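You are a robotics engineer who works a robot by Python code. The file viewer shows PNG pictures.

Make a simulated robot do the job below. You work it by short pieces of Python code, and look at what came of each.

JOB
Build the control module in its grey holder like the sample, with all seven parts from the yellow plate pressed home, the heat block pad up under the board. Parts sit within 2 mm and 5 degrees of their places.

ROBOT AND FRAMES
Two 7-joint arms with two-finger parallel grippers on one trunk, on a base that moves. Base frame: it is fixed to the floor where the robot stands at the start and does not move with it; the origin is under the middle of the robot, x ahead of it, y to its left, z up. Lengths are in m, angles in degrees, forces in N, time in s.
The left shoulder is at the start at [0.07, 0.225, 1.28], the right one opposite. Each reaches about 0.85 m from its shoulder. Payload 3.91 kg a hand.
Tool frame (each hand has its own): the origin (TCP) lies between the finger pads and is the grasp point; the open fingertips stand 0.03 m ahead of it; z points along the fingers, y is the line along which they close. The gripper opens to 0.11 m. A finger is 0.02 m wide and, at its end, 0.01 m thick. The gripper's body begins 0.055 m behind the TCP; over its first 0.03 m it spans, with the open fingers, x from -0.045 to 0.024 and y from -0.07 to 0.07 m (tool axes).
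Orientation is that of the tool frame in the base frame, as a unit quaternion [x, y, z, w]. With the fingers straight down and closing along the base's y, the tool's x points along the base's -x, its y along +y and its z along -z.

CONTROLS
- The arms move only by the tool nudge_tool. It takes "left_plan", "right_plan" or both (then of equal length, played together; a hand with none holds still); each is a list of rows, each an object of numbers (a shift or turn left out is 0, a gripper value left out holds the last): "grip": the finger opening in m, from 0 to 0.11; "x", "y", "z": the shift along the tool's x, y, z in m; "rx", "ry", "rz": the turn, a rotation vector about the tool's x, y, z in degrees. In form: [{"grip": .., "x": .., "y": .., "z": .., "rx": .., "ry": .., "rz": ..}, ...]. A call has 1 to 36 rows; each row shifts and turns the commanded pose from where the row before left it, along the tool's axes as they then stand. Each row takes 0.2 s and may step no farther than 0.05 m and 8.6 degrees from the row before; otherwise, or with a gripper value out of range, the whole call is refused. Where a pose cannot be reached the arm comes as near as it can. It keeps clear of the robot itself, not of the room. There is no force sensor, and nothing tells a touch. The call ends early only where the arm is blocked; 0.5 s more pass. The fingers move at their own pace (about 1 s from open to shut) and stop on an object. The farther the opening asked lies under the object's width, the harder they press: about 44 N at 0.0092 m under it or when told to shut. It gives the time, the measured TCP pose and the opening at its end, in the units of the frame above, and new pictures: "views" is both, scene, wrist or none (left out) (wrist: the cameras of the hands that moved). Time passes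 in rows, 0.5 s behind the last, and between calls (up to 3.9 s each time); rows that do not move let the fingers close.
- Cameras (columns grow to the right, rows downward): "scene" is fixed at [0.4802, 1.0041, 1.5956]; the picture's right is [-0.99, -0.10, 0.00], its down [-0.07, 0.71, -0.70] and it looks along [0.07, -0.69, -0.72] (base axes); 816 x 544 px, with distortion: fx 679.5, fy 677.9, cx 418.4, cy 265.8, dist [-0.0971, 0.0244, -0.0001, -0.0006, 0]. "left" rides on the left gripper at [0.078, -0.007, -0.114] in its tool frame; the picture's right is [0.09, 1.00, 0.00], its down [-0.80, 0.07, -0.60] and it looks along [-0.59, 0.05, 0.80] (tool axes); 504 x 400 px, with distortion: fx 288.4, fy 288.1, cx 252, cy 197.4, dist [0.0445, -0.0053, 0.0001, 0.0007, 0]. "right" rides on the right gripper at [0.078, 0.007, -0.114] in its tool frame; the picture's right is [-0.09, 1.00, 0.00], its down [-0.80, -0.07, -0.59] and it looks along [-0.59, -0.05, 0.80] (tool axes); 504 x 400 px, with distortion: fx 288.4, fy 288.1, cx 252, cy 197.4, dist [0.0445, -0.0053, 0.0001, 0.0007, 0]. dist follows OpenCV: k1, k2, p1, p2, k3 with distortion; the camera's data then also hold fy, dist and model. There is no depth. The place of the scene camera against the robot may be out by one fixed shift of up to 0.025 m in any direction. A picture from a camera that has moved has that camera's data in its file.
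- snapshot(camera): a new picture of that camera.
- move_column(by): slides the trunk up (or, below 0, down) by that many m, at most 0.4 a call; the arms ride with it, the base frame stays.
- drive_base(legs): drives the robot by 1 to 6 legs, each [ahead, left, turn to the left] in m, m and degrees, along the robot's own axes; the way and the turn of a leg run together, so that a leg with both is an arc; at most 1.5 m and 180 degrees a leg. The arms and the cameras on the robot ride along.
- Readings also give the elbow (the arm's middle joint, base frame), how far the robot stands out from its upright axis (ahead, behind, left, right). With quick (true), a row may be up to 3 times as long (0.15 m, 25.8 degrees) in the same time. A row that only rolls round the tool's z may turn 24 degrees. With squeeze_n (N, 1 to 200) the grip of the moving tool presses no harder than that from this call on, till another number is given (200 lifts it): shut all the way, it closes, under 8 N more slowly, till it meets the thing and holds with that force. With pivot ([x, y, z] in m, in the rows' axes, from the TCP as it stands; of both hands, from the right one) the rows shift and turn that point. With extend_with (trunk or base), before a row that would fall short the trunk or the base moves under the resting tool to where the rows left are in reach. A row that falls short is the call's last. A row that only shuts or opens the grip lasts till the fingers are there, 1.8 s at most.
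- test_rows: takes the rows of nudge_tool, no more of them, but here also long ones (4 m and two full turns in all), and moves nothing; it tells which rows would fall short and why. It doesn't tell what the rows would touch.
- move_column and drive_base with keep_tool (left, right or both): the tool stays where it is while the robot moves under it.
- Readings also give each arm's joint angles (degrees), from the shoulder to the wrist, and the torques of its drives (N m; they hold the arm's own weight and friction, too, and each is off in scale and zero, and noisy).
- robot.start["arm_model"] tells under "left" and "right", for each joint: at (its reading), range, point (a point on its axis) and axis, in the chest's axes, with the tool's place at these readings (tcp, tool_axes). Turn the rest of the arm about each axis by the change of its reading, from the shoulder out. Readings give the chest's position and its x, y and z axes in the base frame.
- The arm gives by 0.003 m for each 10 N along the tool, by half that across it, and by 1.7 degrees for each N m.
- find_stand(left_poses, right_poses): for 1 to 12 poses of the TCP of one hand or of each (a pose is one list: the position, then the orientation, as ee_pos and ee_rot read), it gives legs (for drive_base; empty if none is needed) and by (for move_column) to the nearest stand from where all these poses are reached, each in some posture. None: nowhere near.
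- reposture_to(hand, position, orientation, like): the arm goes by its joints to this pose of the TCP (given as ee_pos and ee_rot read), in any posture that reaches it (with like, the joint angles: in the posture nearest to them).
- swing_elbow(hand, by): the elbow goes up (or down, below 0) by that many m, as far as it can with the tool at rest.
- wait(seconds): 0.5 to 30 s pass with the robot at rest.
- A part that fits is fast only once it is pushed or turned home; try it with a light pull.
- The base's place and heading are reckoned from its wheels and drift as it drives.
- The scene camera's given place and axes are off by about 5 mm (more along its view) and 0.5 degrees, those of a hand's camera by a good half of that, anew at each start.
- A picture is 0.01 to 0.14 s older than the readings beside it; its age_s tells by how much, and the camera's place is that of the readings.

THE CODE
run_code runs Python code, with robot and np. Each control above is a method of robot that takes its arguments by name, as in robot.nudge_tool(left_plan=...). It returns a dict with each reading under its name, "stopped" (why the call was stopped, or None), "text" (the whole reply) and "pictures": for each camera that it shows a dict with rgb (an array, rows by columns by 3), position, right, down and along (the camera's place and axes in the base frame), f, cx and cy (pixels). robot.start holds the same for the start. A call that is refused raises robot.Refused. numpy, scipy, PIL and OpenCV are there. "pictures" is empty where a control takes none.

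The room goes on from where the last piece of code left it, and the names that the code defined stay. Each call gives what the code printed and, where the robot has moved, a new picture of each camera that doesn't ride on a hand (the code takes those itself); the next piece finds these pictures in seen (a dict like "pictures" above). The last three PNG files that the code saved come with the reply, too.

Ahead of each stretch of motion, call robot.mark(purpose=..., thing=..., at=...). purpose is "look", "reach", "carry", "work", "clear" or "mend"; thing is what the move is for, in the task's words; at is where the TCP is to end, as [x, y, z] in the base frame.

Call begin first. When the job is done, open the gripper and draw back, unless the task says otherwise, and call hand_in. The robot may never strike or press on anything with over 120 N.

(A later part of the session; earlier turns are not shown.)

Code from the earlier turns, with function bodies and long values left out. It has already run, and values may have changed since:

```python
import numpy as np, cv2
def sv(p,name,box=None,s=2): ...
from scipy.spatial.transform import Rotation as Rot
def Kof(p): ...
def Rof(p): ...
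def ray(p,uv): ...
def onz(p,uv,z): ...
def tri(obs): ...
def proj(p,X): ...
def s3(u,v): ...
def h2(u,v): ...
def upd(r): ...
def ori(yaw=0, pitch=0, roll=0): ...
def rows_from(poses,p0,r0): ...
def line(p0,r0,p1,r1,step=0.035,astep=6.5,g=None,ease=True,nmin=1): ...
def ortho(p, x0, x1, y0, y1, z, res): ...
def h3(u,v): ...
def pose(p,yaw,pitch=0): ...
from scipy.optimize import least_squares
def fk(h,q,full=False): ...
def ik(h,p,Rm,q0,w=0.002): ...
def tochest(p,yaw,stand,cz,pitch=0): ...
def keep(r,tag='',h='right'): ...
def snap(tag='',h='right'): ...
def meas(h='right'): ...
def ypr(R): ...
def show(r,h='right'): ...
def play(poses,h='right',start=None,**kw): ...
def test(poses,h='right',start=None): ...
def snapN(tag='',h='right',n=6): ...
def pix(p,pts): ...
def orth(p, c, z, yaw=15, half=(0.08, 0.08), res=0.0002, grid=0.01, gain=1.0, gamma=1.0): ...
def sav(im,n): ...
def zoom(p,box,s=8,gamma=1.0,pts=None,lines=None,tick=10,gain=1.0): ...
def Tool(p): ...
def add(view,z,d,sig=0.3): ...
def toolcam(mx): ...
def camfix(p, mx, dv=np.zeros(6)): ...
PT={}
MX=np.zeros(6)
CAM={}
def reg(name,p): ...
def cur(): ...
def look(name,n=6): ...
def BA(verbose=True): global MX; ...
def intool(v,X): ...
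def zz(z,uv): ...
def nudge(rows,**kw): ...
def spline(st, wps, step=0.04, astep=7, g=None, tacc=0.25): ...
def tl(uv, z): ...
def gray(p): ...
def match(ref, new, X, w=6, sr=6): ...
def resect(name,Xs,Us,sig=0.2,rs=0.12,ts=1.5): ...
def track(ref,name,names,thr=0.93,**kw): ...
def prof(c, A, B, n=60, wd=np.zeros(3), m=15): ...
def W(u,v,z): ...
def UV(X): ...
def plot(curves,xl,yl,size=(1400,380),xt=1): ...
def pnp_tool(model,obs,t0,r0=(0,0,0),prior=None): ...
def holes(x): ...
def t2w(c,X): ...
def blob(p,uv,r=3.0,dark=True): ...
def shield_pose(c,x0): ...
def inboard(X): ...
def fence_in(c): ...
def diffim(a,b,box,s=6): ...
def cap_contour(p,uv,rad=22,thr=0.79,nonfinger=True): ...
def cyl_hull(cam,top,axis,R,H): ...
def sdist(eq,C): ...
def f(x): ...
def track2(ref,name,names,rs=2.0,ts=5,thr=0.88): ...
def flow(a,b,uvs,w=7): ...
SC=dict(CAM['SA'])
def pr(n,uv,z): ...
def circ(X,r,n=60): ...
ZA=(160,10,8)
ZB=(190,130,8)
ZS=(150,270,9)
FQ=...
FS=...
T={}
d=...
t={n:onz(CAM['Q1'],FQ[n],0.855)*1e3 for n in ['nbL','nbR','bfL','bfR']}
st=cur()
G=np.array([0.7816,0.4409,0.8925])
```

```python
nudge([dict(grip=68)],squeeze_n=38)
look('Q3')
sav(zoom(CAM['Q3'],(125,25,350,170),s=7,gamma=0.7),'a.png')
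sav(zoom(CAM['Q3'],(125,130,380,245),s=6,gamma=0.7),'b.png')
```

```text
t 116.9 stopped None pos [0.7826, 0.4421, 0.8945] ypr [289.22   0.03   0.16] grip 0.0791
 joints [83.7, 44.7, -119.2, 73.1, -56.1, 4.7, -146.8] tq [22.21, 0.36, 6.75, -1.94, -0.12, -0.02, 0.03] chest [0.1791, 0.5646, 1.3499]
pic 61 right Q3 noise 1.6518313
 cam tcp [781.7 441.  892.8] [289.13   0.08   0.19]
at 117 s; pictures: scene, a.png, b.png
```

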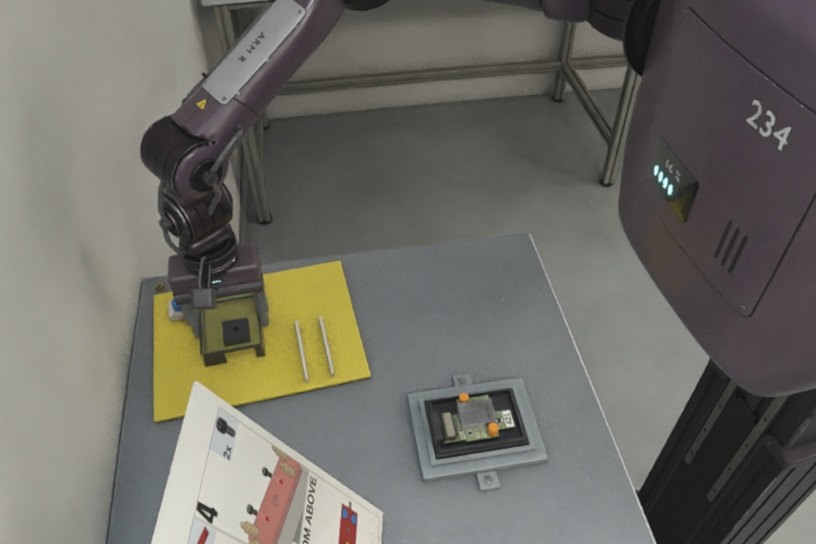

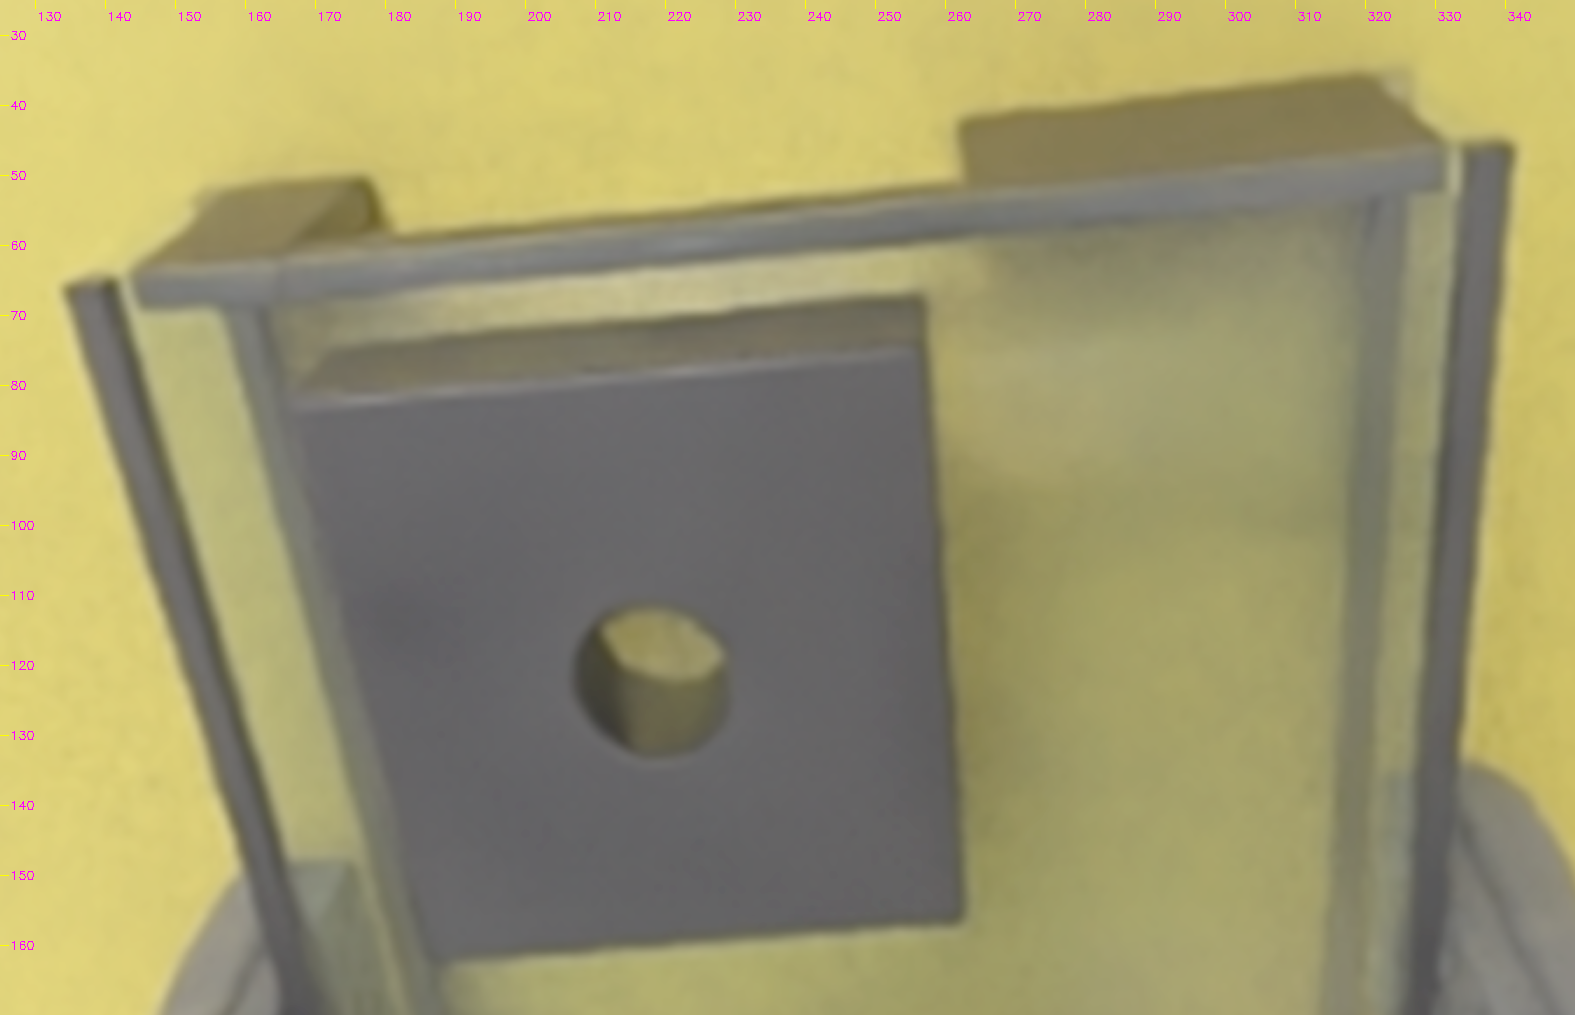

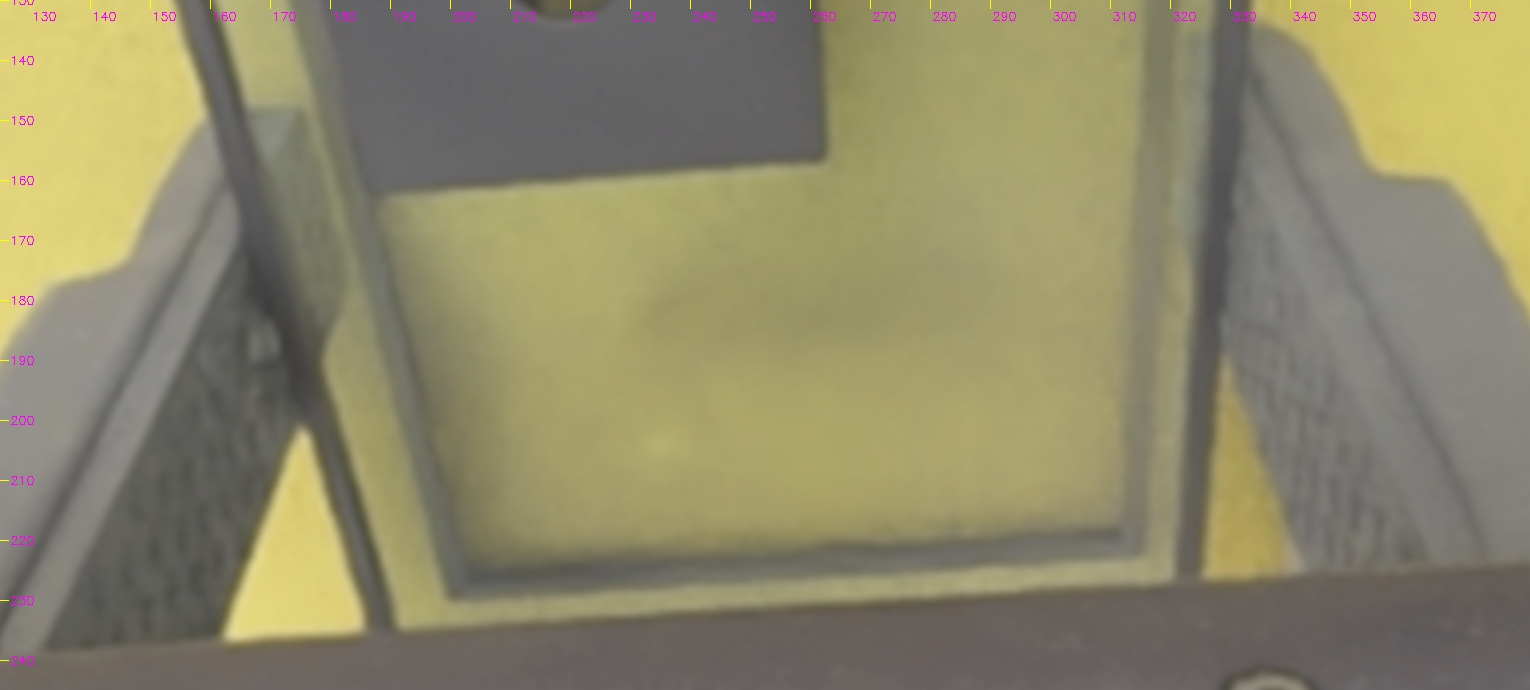

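```python
ZA=(125,25,7);ZB=(125,130,6)
F3={'tnL':zz(ZA,(62,285)),'tnR':zz(ZA,(1516,141)),'nbL':zz(ZA,(372,177)),'nbR':zz(ZA,(957,119)),'bnL':zz(ZA,(195,188)),'bnR':zz(ZA,(1412,66)),
'snL':zz(ZA,(289,410)),'snR':zz(ZA,(922,349)),'sfL':zz(ZA,(424,966)),'sfR':zz(ZA,(966,922)),'hole':zz(ZA,(652,682)),'bfL':zz(ZB,(447,601)),'bfR':zz(ZB,(1146,555))}
# cover frame = tool-like axes: x toward notch end, y to picture right, z down, origin at bottom centre
def cmodel(q):
    a,b,h,hs,sx,sy,sw,n1,n2=q
    return {'tnL':(a,-b,-h),'tnR':(a,b,-h),'tfL':(-a,-b,-h),'tfR':(-a,b,-h),'bnL':(a,-b,0),'bnR':(a,b,0),'bfL':(-a,-b,0),'bfR':(-a,b,0),
    'nbL':(a,n1,0),'nbR':(a,n2,0),'snL':(sx+sw,sy-sw,-hs),'snR':(sx+sw,sy+sw,-hs),'sfL':(sx-sw,sy-sw,-hs),'sfR':(sx-sw,sy+sw,-hs),'hole':(sx,sy,-hs)}
TC=toolcam(MX)
def proj(m,names,t,r): 
    X=Rot.from_rotvec(r,degrees=True).apply(np.array([m[n] for n in names],float))+t
    return np.array(pix(TC,X*1e-3)).T
def f(x):
    m=cmodel(x[:9]);res=[]
    for k,(Fd,o) in enumerate([(FQ,9),(F3,15)]):
        ns=list(Fd);res.append(((proj(m,ns,x[o:o+3],x[o+3:o+6])-np.array([Fd[n] for n in ns]))/0.3).ravel())
    res.append([(x[1]-40.25)/0.2])
    return np.concatenate(res)
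x0=np.r_[56.3,40.25,28,41,36,-9,16.7,-29,11, 0,0,92,0,0,0, 0,0,38,0,0,0]
s=least_squares(f,x0,loss='soft_l1');x=s.x
sd=np.sqrt(np.diag(np.linalg.inv(s.jac.T@s.jac)))
print(np.round(x[:9],2),np.round(sd[:9],2));print(np.round(x[9:15],2));print(np.round(x[15:],2),np.round(sd[15:],2));print(np.round(f(x)*0.3,1))
CQ=x[:9].copy();CM=cmodel(CQ);Ct=x[15:18].copy();Cr=x[18:].copy()
```

```text
[ 56.43  40.25  26.69  39.51  35.44  -9.01  16.67 -28.29  10.83] [0.32 0.2  0.45 1.5  0.6  0.25 0.22 0.27 0.15]
[-1.23  2.7  91.01 -0.44 -0.43 -0.37]
[-1.05  0.06 36.51  0.08 -0.23 -0.07] [0.43 0.11 0.81 0.2  0.22 0.08]
[-0.1 -0.1  0.1 -0.2  0.5  0.1 -0.2 -0.   0.2 -0.6 -0.1  0.2  0.5 -0.1 -0.6  0.2 -0.1  0.2  0.3  0.3  0.1  0.1 -0.2 -0.1 -0.2 -0.1  0.1 -0.2 -0.1 -0.  -0.3
 -0.   0.1 -0.  -0.3  0.7  0.2  0.5 -0.5 -0.6  0.  -0.2  1.  -0.1 -0.2  0.2  0.2  0.7  0.8 -0.1 -0.2 -0.1 -0. ]
at 117 s; pictures: none, as the robot has not moved
```

```python
st=cur()
H=W(3.1,0,937)
robot.mark(purpose='carry',thing='cover',at=W(3.1,0,906).tolist())
P=spline(st,[(st[0]+[0,0,0.06],ori(289),289),(st[0]+[-0.05,0.02,0.085],ori(275),275),(H+[0.02,-0.007,0.04],ori(199),199),(H,ori(195.1),195.1)])
print(len(P),test(P,start=st))
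print(np.round([np.r_[p[0]*1e3,ypr(p[1])[0]] for p in P]))
play(P,start=st)
look('Q4')
sv(CAM['Q4'],'a.png',s=3)
```

```text
every row is in reach
20 True
[[782. 442. 908. 289.]
 [780. 442. 926. 288.]
 [773. 445. 948. 286.]
 [757. 451. 966. 282.]
 [739. 458. 971. 277.]
 [718. 466. 974. 271.]
 [697. 473. 976. 265.]
 [674. 481. 977. 259.]
 [651. 489. 977. 252.]
 [628. 497. 978. 246.]
 [604. 505. 978. 239.]
 [581. 513. 977. 232.]
 [558. 521. 977. 226.]
 [537. 529. 975. 220.]
 [516. 536. 972. 214.]
 [497. 543. 969. 209.]
 [480. 549. 964. 204.]
 [464. 554. 957. 200.]
 [451. 558. 948. 197.]
 [443. 561. 937. 195.]]
t 121.5 stopped None pos [0.4437, 0.5613, 0.9381] ypr [195.17  -0.02  -0.11] grip 0.0791
 joints [79.2, 30.6, -116.3, 128.6, -69.8, -27.2, 11.6] tq [15.51, 0.02, 6.03, 4.97, 0.1, -0.18, 0.03] chest [0.1775, 0.5655, 1.351]
pic 62 right Q4 noise 3.1639647
 cam tcp [441.9 560.3 937.1] [195.    -0.06  -0.17]
at 121 s; pictures: scene, a.png
```

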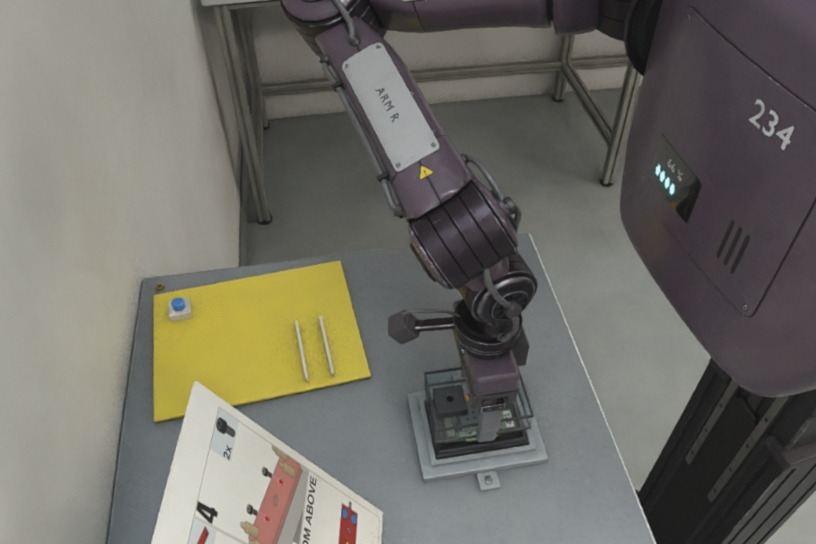

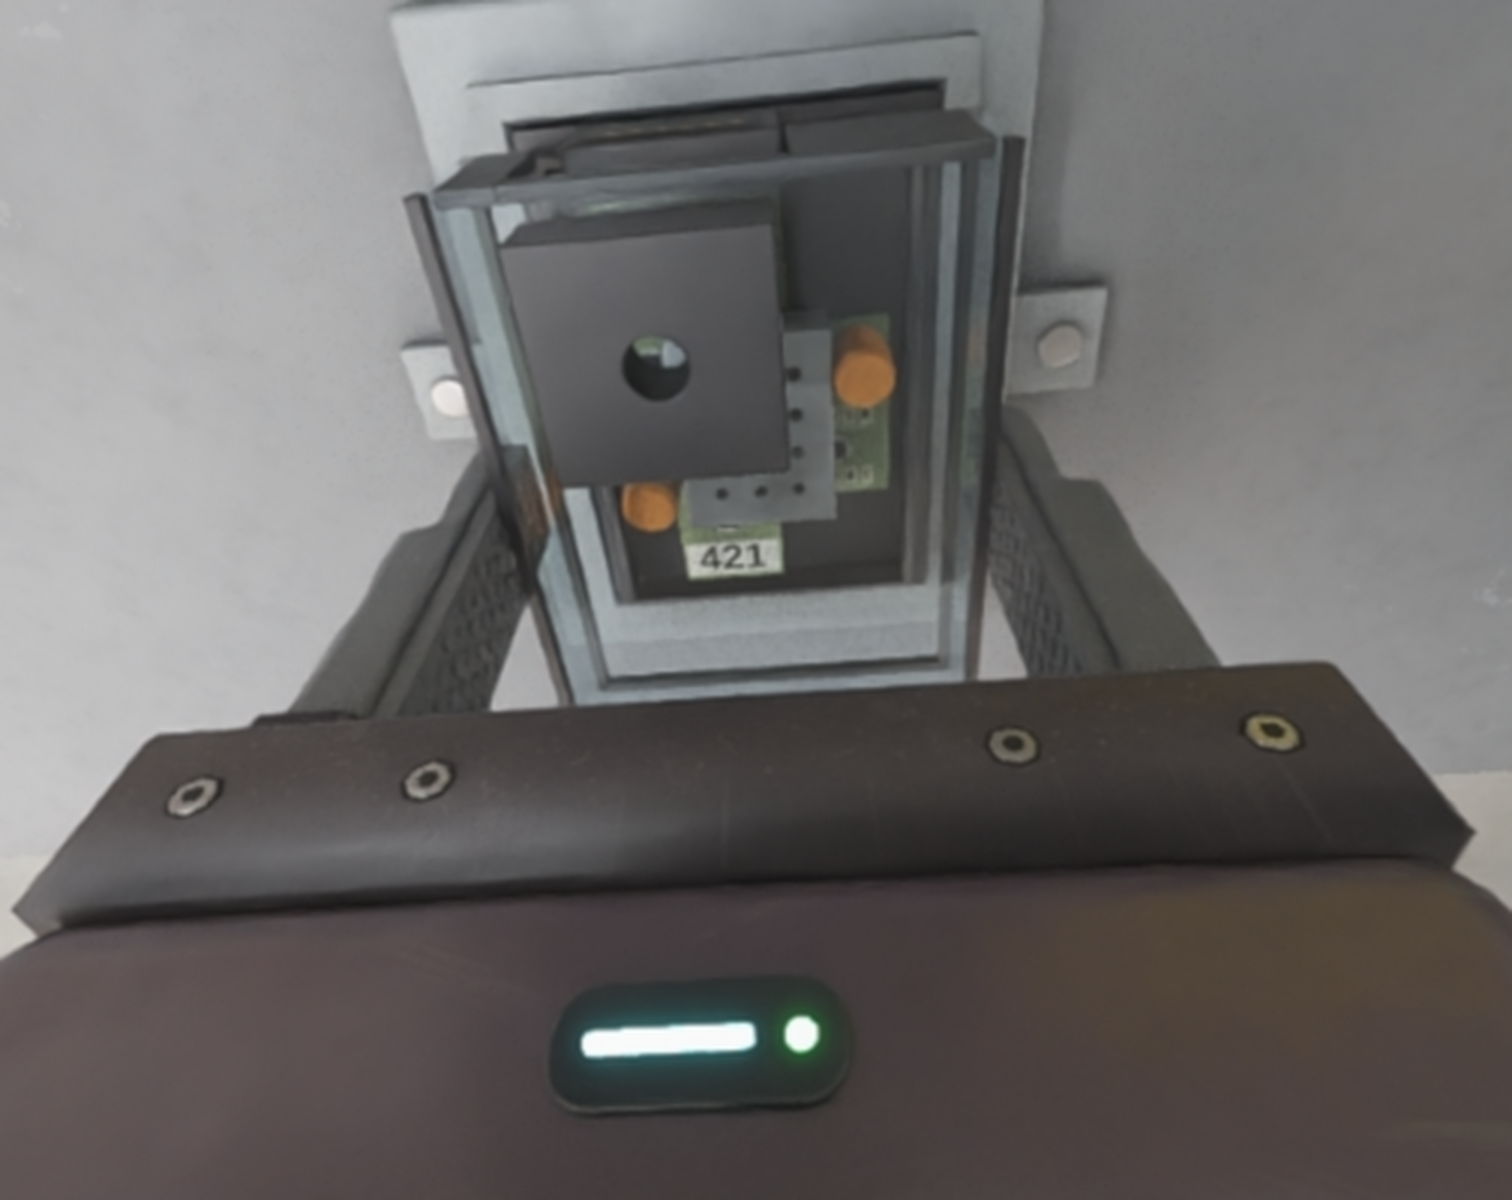

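```python
c=CAM['Q4']
ns=['Opp','Opm','Omp','Omm','Ppp','Ppm','Kpp','Kpm','Lmp','Lmm','Lpp','Lpm','n1','n2','n3','n12','n13','n14','n15','n16','n17']
pts=[pix(c,PT[n]) for n in ns]
pc=proj(CM,list(CM),Ct,Cr)
sav(zoom(c,(120,0,360,135),s=6.5,gamma=0.6,pts=list(pc)),'a.png')
sav(zoom(c,(150,90,380,240),s=6.5,gamma=0.6,pts=pts),'b.png')
sav(zoom(c,(120,0,360,135),s=6.5,gamma=0.6,pts=pts),'c.png')
for k in ['E4','E5','G8']: print(k,np.round(CAM[k]['ttcp']*1e3,1),np.round(ypr(CAM[k]['tR']),1))
```

```text
E4 [441.5 559.4 911.4] [194.8   0.3   0.1]
E5 [440.2 561.2 907.3] [194.8   0.   -0. ]
G8 [442.3 559.9 938. ] [194.3  -0.3   0. ]
at 121 s; pictures: a.png, b.png, c.png
```

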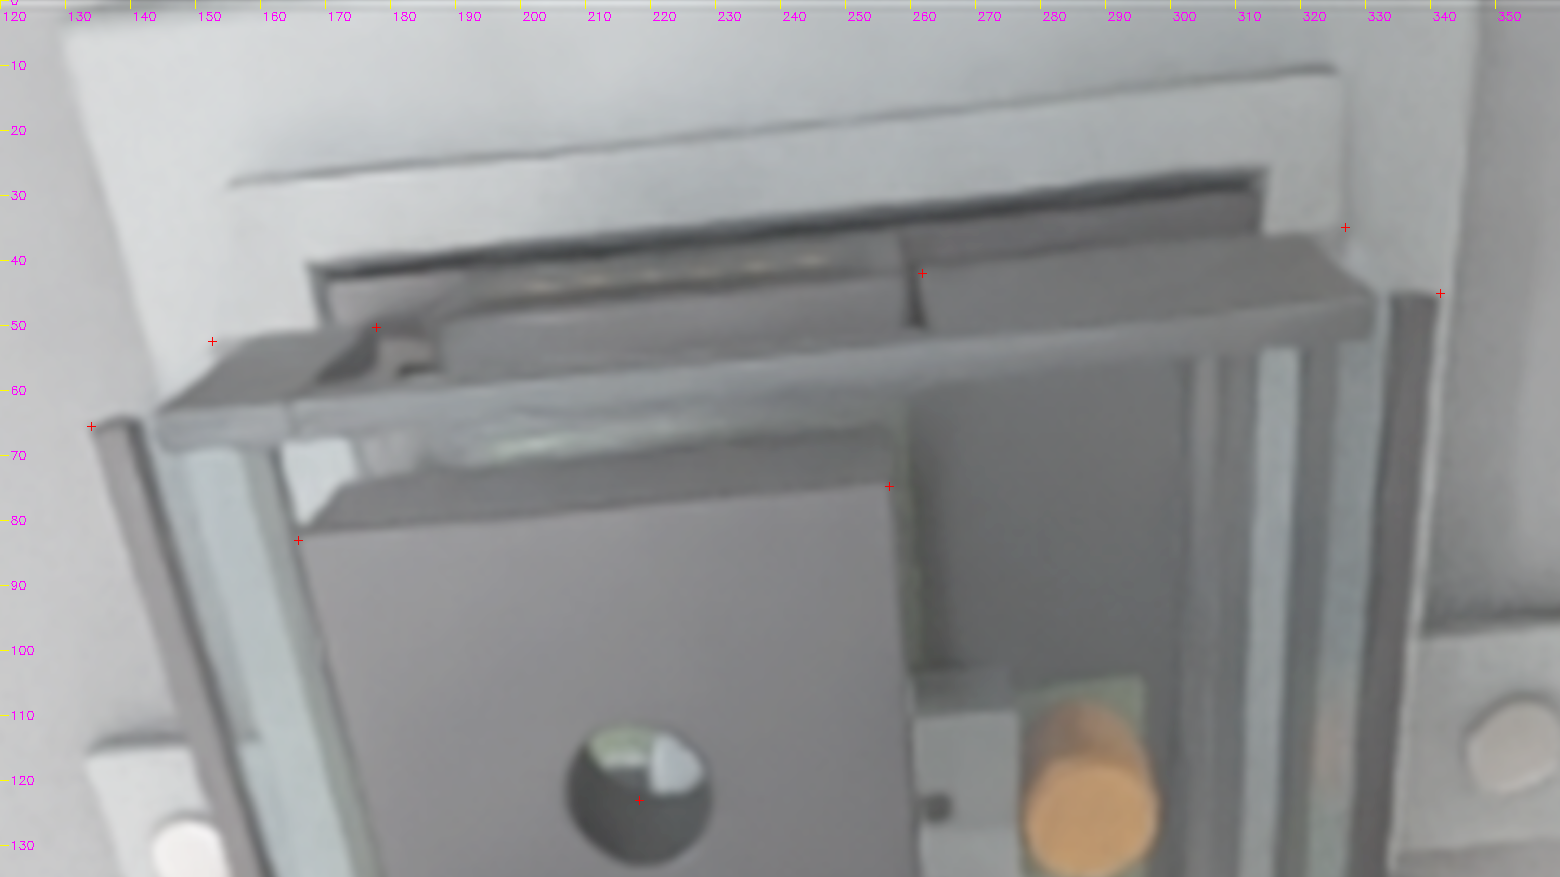

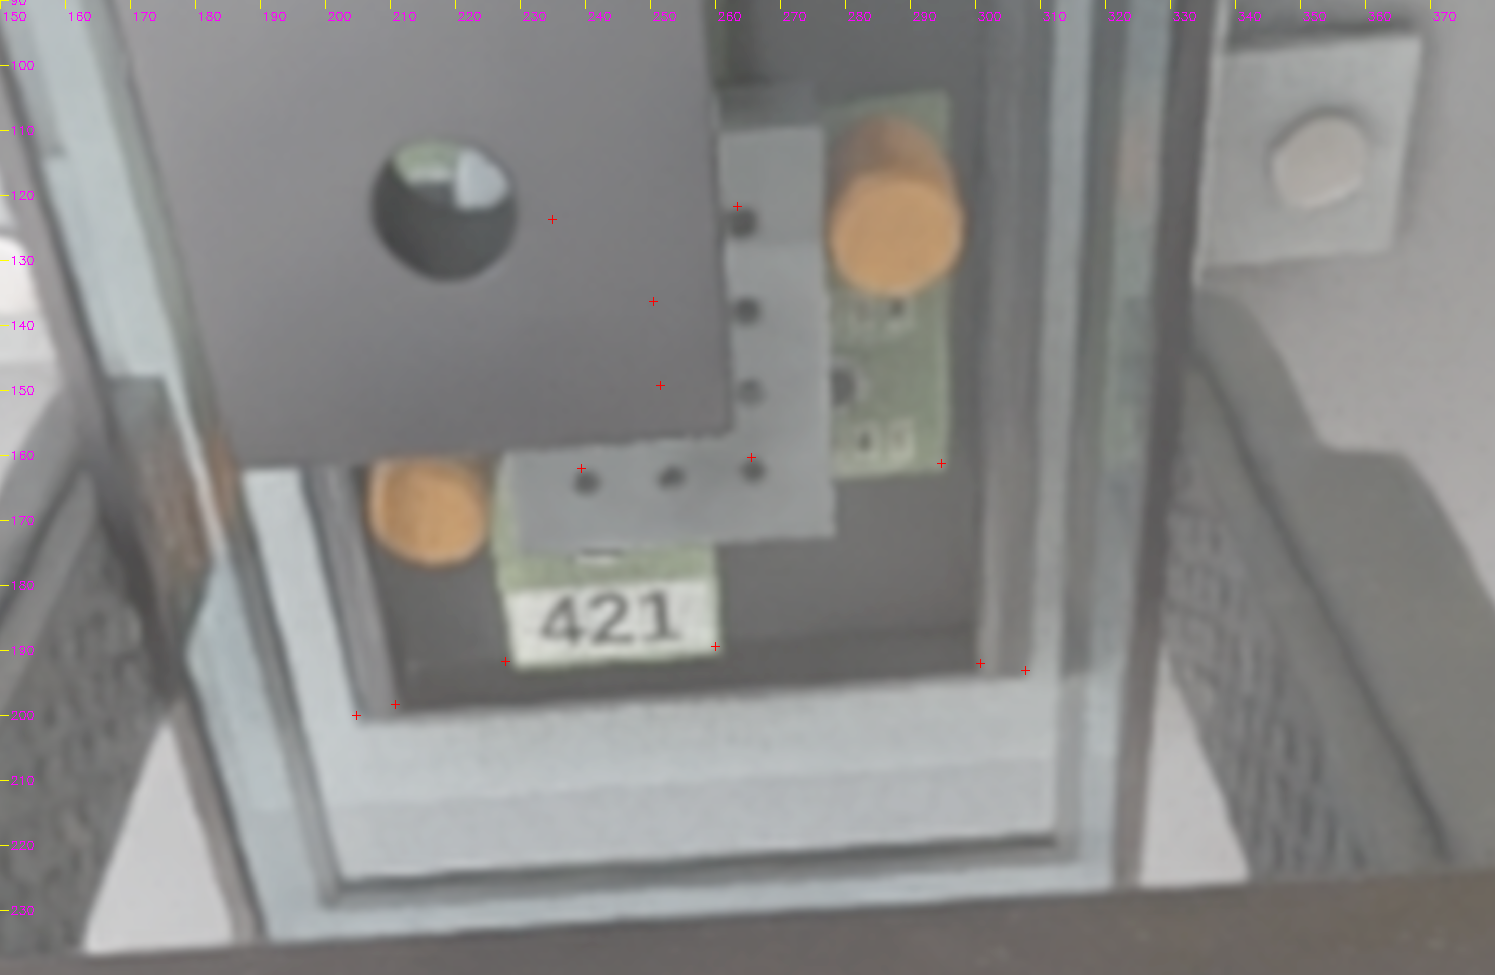

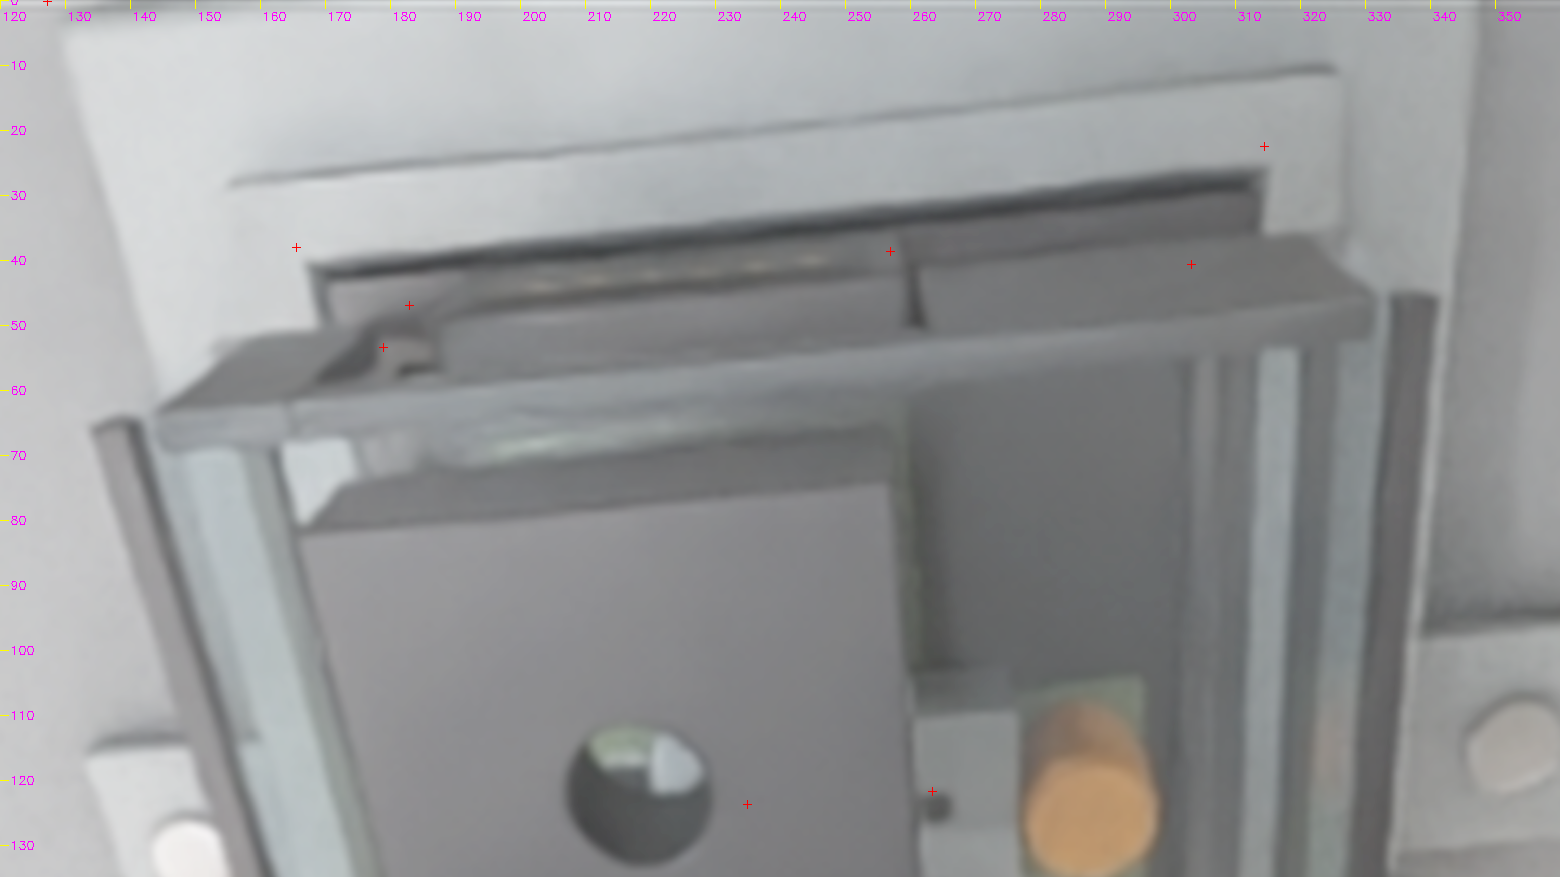

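```python
ZA=(120,0,6.5);ZB=(150,90,6.5)
ob={'Opp':zz(ZA,(305,262)),'Opm':zz(ZA,(1269,168)),'Kpm':zz(ZA,(905,274)),'n15':zz(ZB,(741,222)),'n14':zz(ZB,(753,470)),'n12':zz(ZB,(586,483)),'n1':zz(ZB,(513,668)),'n2':zz(ZB,(721,654)),'n3':zz(ZB,(949,472))}
c=resect('Q4',[PT[n] for n in ob],list(ob.values()),sig=0.3)
print({n:np.round(np.array(pix(c,PT[n]))-ob[n],1) for n in ob})
def cover_state(c,t=None,r=None):
    t=Ct if t is None else t; r=Cr if r is None else r
    R=Rot.from_rotvec(r,degrees=True)
    for n in ['bnL','bnR','bfL','bfR','nbL','nbR']:
        print('  ',n,np.round(UV(t2w(c,R.apply(CM[n])+t)),2))
    print('   centre',np.round(UV(t2w(c,t)),2))
cover_state(c)
for n in ['Lpp','Lpm','Lmp','Lmm','Kpp','Kpm','Kmp','Opp','Opm','Omp','Omm']: print(n,np.round(UV(PT[n]),2))
# tracking from G8 on holder features
g=CAM['G8']
sav(np.vstack([zoom(g,(120,0,380,110),s=6,gamma=0.6,pts=[pix(g,PT[n]) for n in ns]),zoom(g,(120,140,380,240),s=6,gamma=0.6,pts=[pix(g,PT[n]) for n in ns])]),'a.png')
```

```text
Q4 tcp [443.44 561.26 937.21] [195.05   0.02  -0.19] n 9 rms 0.40
{'Opp': array([0.3, 0.6]), 'Opm': array([ 0. , -0.2]), 'Kpm': array([-1. , -0.1]), 'n15': array([ 0.3, -0.2]), 'n14': array([ 0.5, -0.1]), 'n12': array([ 0.3, -0.4]), 'n1': array([-0.4,  0.4]), 'n2': array([-0.2,  0.2]), 'n3': array([-0.6,  0.3])}
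   bnL [ 59.25  40.01 900.64]
   bnR [ 59.28 -40.49 900.27]
   bfL [-53.6   39.97 901.14]
   bfR [-53.57 -40.53 900.76]
   nbL [ 59.25  28.05 900.59]
   nbR [ 59.27 -11.07 900.4 ]
   centre [  2.84  -0.26 900.7 ]
Lpp [ 52.05  34.   873.91]
Lpm [ 52.19 -34.06 874.09]
Lmp [-47.8   33.97 874.17]
Lmm [-47.96 -34.1  873.94]
Kpp [ 57.12  27.53 889.05]
Kpm [ 57.47  -9.48 888.76]
Kmp [ 48.52  27.64 888.59]
Opp [ 58.99  41.28 866.7 ]
Opm [ 59.03 -40.92 866.62]
Omp [-54.64  40.95 866.5 ]
Omm [-54.81 -40.54 866.59]
at 121 s; pictures: a.png
```

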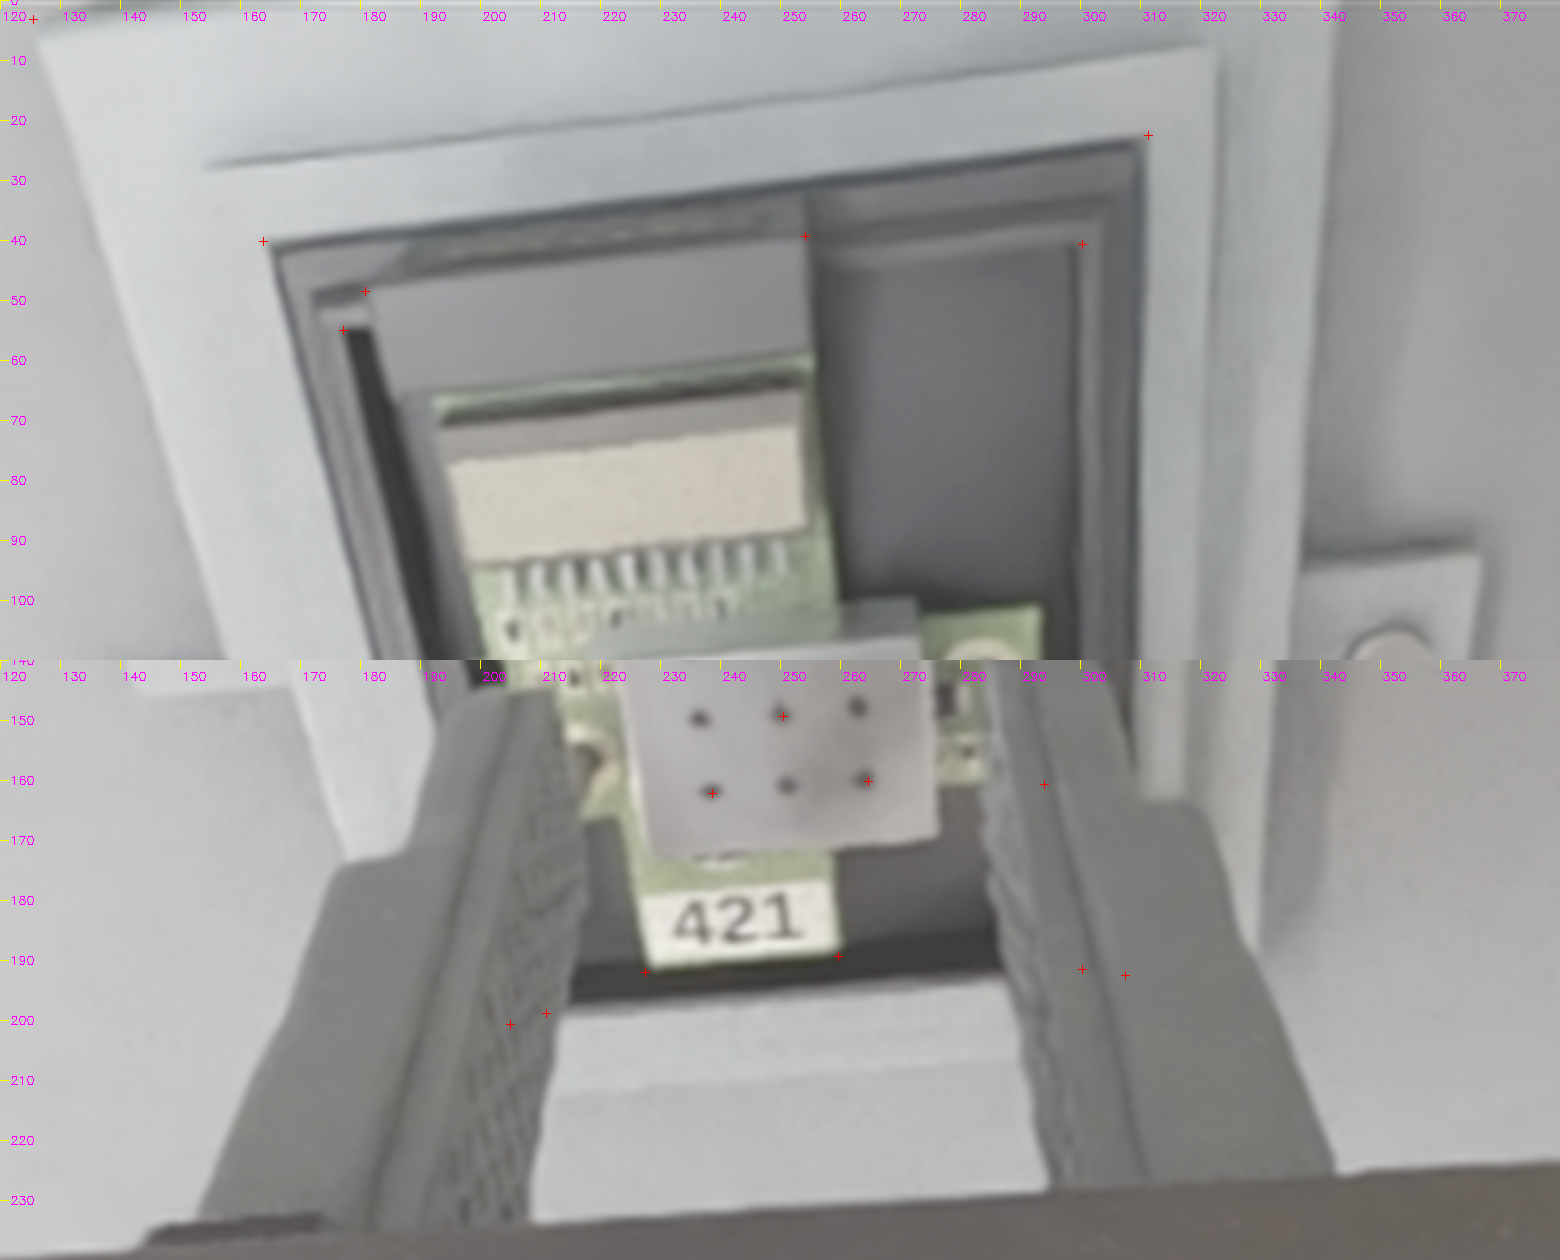

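```python
nudge([dict(x=-0.5,y=-0.3,z=5),dict(x=-0.2,y=-0.1,z=7),dict(z=6),dict(z=3)])
look('Q5')
c=CAM['Q5']
pts=[pix(c,PT[n]) for n in ns]
sav(zoom(c,(120,0,360,135),s=6.5,gamma=0.6,pts=pts+list(pc)),'a.png')
sav(zoom(c,(150,90,380,240),s=6.5,gamma=0.6,pts=pts),'b.png')
```

```text
t 122.5 stopped None pos [0.4449, 0.5612, 0.916] ypr [195.17  -0.02  -0.11] grip 0.0791
 joints [76.4, 30.2, -118.1, 125.1, -66.8, -29.6, 7.9] tq [14.93, 0.06, 5.79, 5.47, 0.1, -0.17, 0.05] chest [0.1775, 0.5654, 1.351]
pic 63 right Q5 noise 1.365104
 cam tcp [442.3 560.9 914.4] [195.13  -0.01  -0.13]
at 123 s; pictures: scene, a.png, b.png
```

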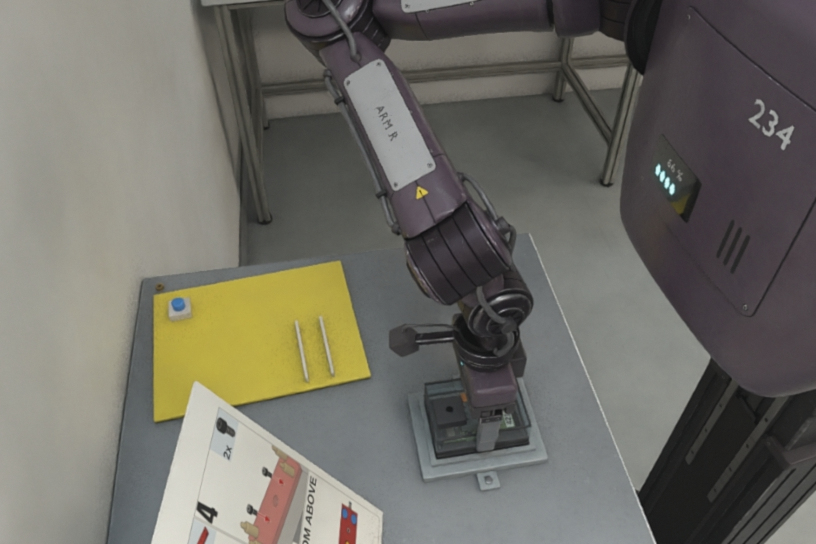

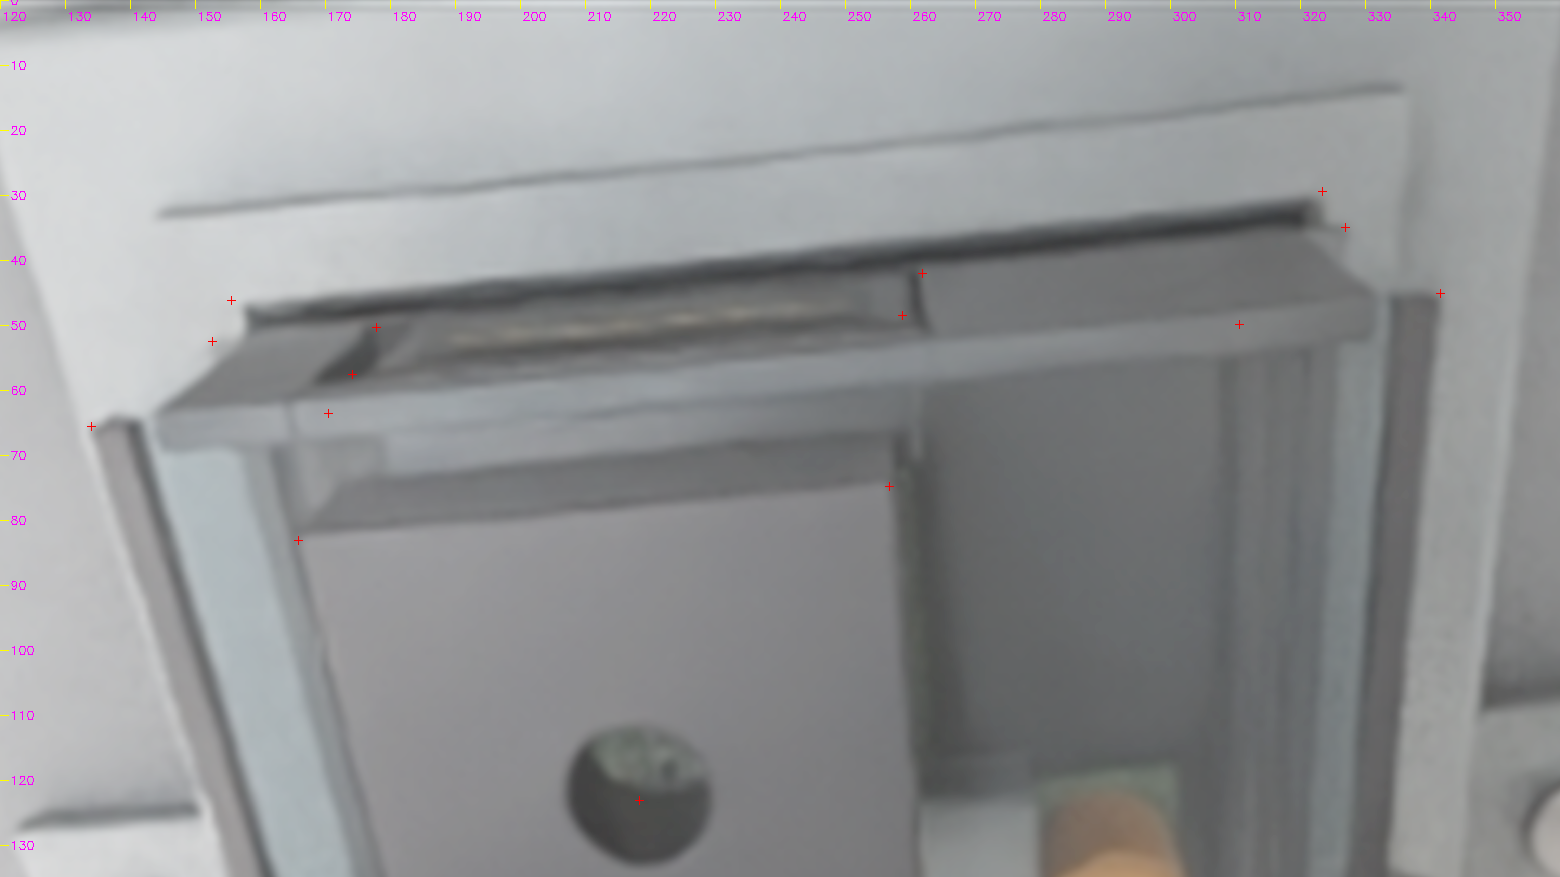

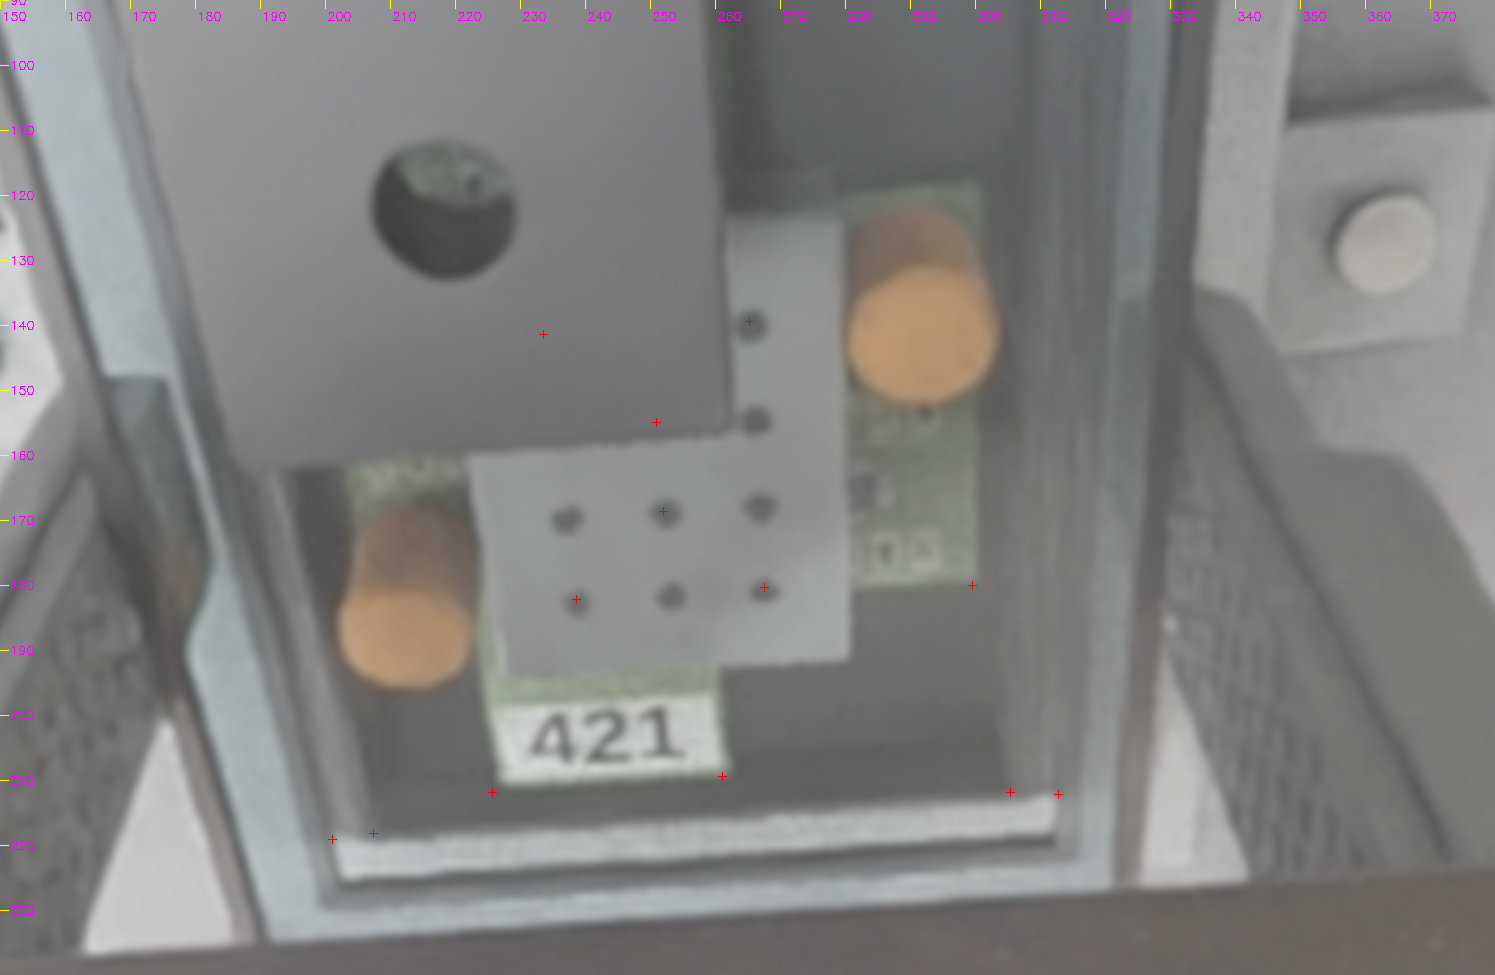

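```python
ob={'Opp':zz(ZA,(242,306)),'Opm':zz(ZA,(1326,197)),'n15':zz(ZB,(751,326)),'n14':zz(ZB,(765,591)),'n12':zz(ZB,(578,603)),'n16':zz(ZB,(666,514)),'n1':zz(ZB,(500,786)),'n2':zz(ZB,(730,773)),'n3':zz(ZB,(979,579))}
c=resect('Q5',[PT[n] for n in ob],list(ob.values()),sig=0.3)
print({n:np.round(np.array(pix(c,PT[n]))-ob[n],1) for n in ob})
cover_state(c)
```

```text
Q5 tcp [443.21 561.13 914.86] [195.1    0.13  -0.25] n 9 rms 0.49
{'Opp': array([-0.2,  0.1]), 'Opm': array([-0.1,  0.1]), 'n15': array([ 0.5, -0.4]), 'n14': array([ 0.5, -0.4]), 'n12': array([ 0.5, -0.5]), 'n16': array([ 0.4, -0.2]), 'n1': array([-0.4,  0.7]), 'n2': array([-0.6,  0.4]), 'n3': array([-0.6,  1.1])}
   bnL [ 58.89  40.03 878.23]
   bnR [ 58.99 -40.46 877.77]
   bfL [-53.96  39.89 878.94]
   bfR [-53.86 -40.61 878.47]
   nbL [ 58.91  28.08 878.16]
   nbR [ 58.96 -11.04 877.94]
   centre [  2.52  -0.29 878.35]
at 123 s; pictures: none, as the robot has not moved
```

```python
nudge([dict(x=-0.4,y=-0.3,z=2),dict(z=2.5),dict(z=2),dict(z=2)])
look('Q6')
c=CAM['Q6']
def clone_pts(view,ob):
    # store per-view 3D points that project exactly on the picked pixels (for relative tracking)
    return [onz(CAM[view],uv,PT[n][2]) for n,uv in ob.items()]
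QP=clone_pts('Q5',ob)
QP+= [onz(CAM['Q5'],zz(ZA,uv),z) for uv,z in [((160,215),0.8665),((1402,90),0.8665)]]+[onz(CAM['Q5'],zz(ZB,uv),z) for uv,z in [((1384,245),0.861),((755,421),0.8874),((567,520),0.8874),((605,738),0.8772)]]
c=track('Q5','Q6',QP,thr=0.85)
cover_state(c)
sav(zoom(c,(120,0,380,240),s=5,gamma=0.6,pts=list(pc)),'a.png')
```

```text
t 123.7 stopped None pos [0.4415, 0.5616, 0.9068] ypr [195.29  -0.02  -0.11] grip 0.0791
 joints [75.4, 29.9, -118.6, 123.9, -65.6, -30.4, 6.6] tq [14.96, 0.47, 5.92, 4.85, 0.03, -0.17, 0.03] chest [0.1773, 0.5654, 1.351]
pic 64 right Q6 noise 4.1498528
 cam tcp [441.9 561.6 906.3] [195.22  -0.02  -0.19]
 unmatched [(array([0.5144, 0.5332, 0.8665]), 0), (array([0.4621, 0.4953, 0.861 ]), 0.8), (array([0.4476, 0.553 , 0.8874]), 0.77)]
 Q6 tcp [442.06 561.18 907.64] [195.19  -0.01  -0.28] n 12 rms 0.29
   bnL [ 57.82  40.48 871.16]
   bnR [ 58.04 -40.01 870.66]
   bfL [-55.04  40.17 871.61]
   bfR [-54.81 -40.33 871.11]
   nbL [ 57.85  28.53 871.09]
   nbR [ 57.96 -10.59 870.84]
   centre [  1.5    0.08 871.14]
at 124 s; pictures: scene, a.png
```

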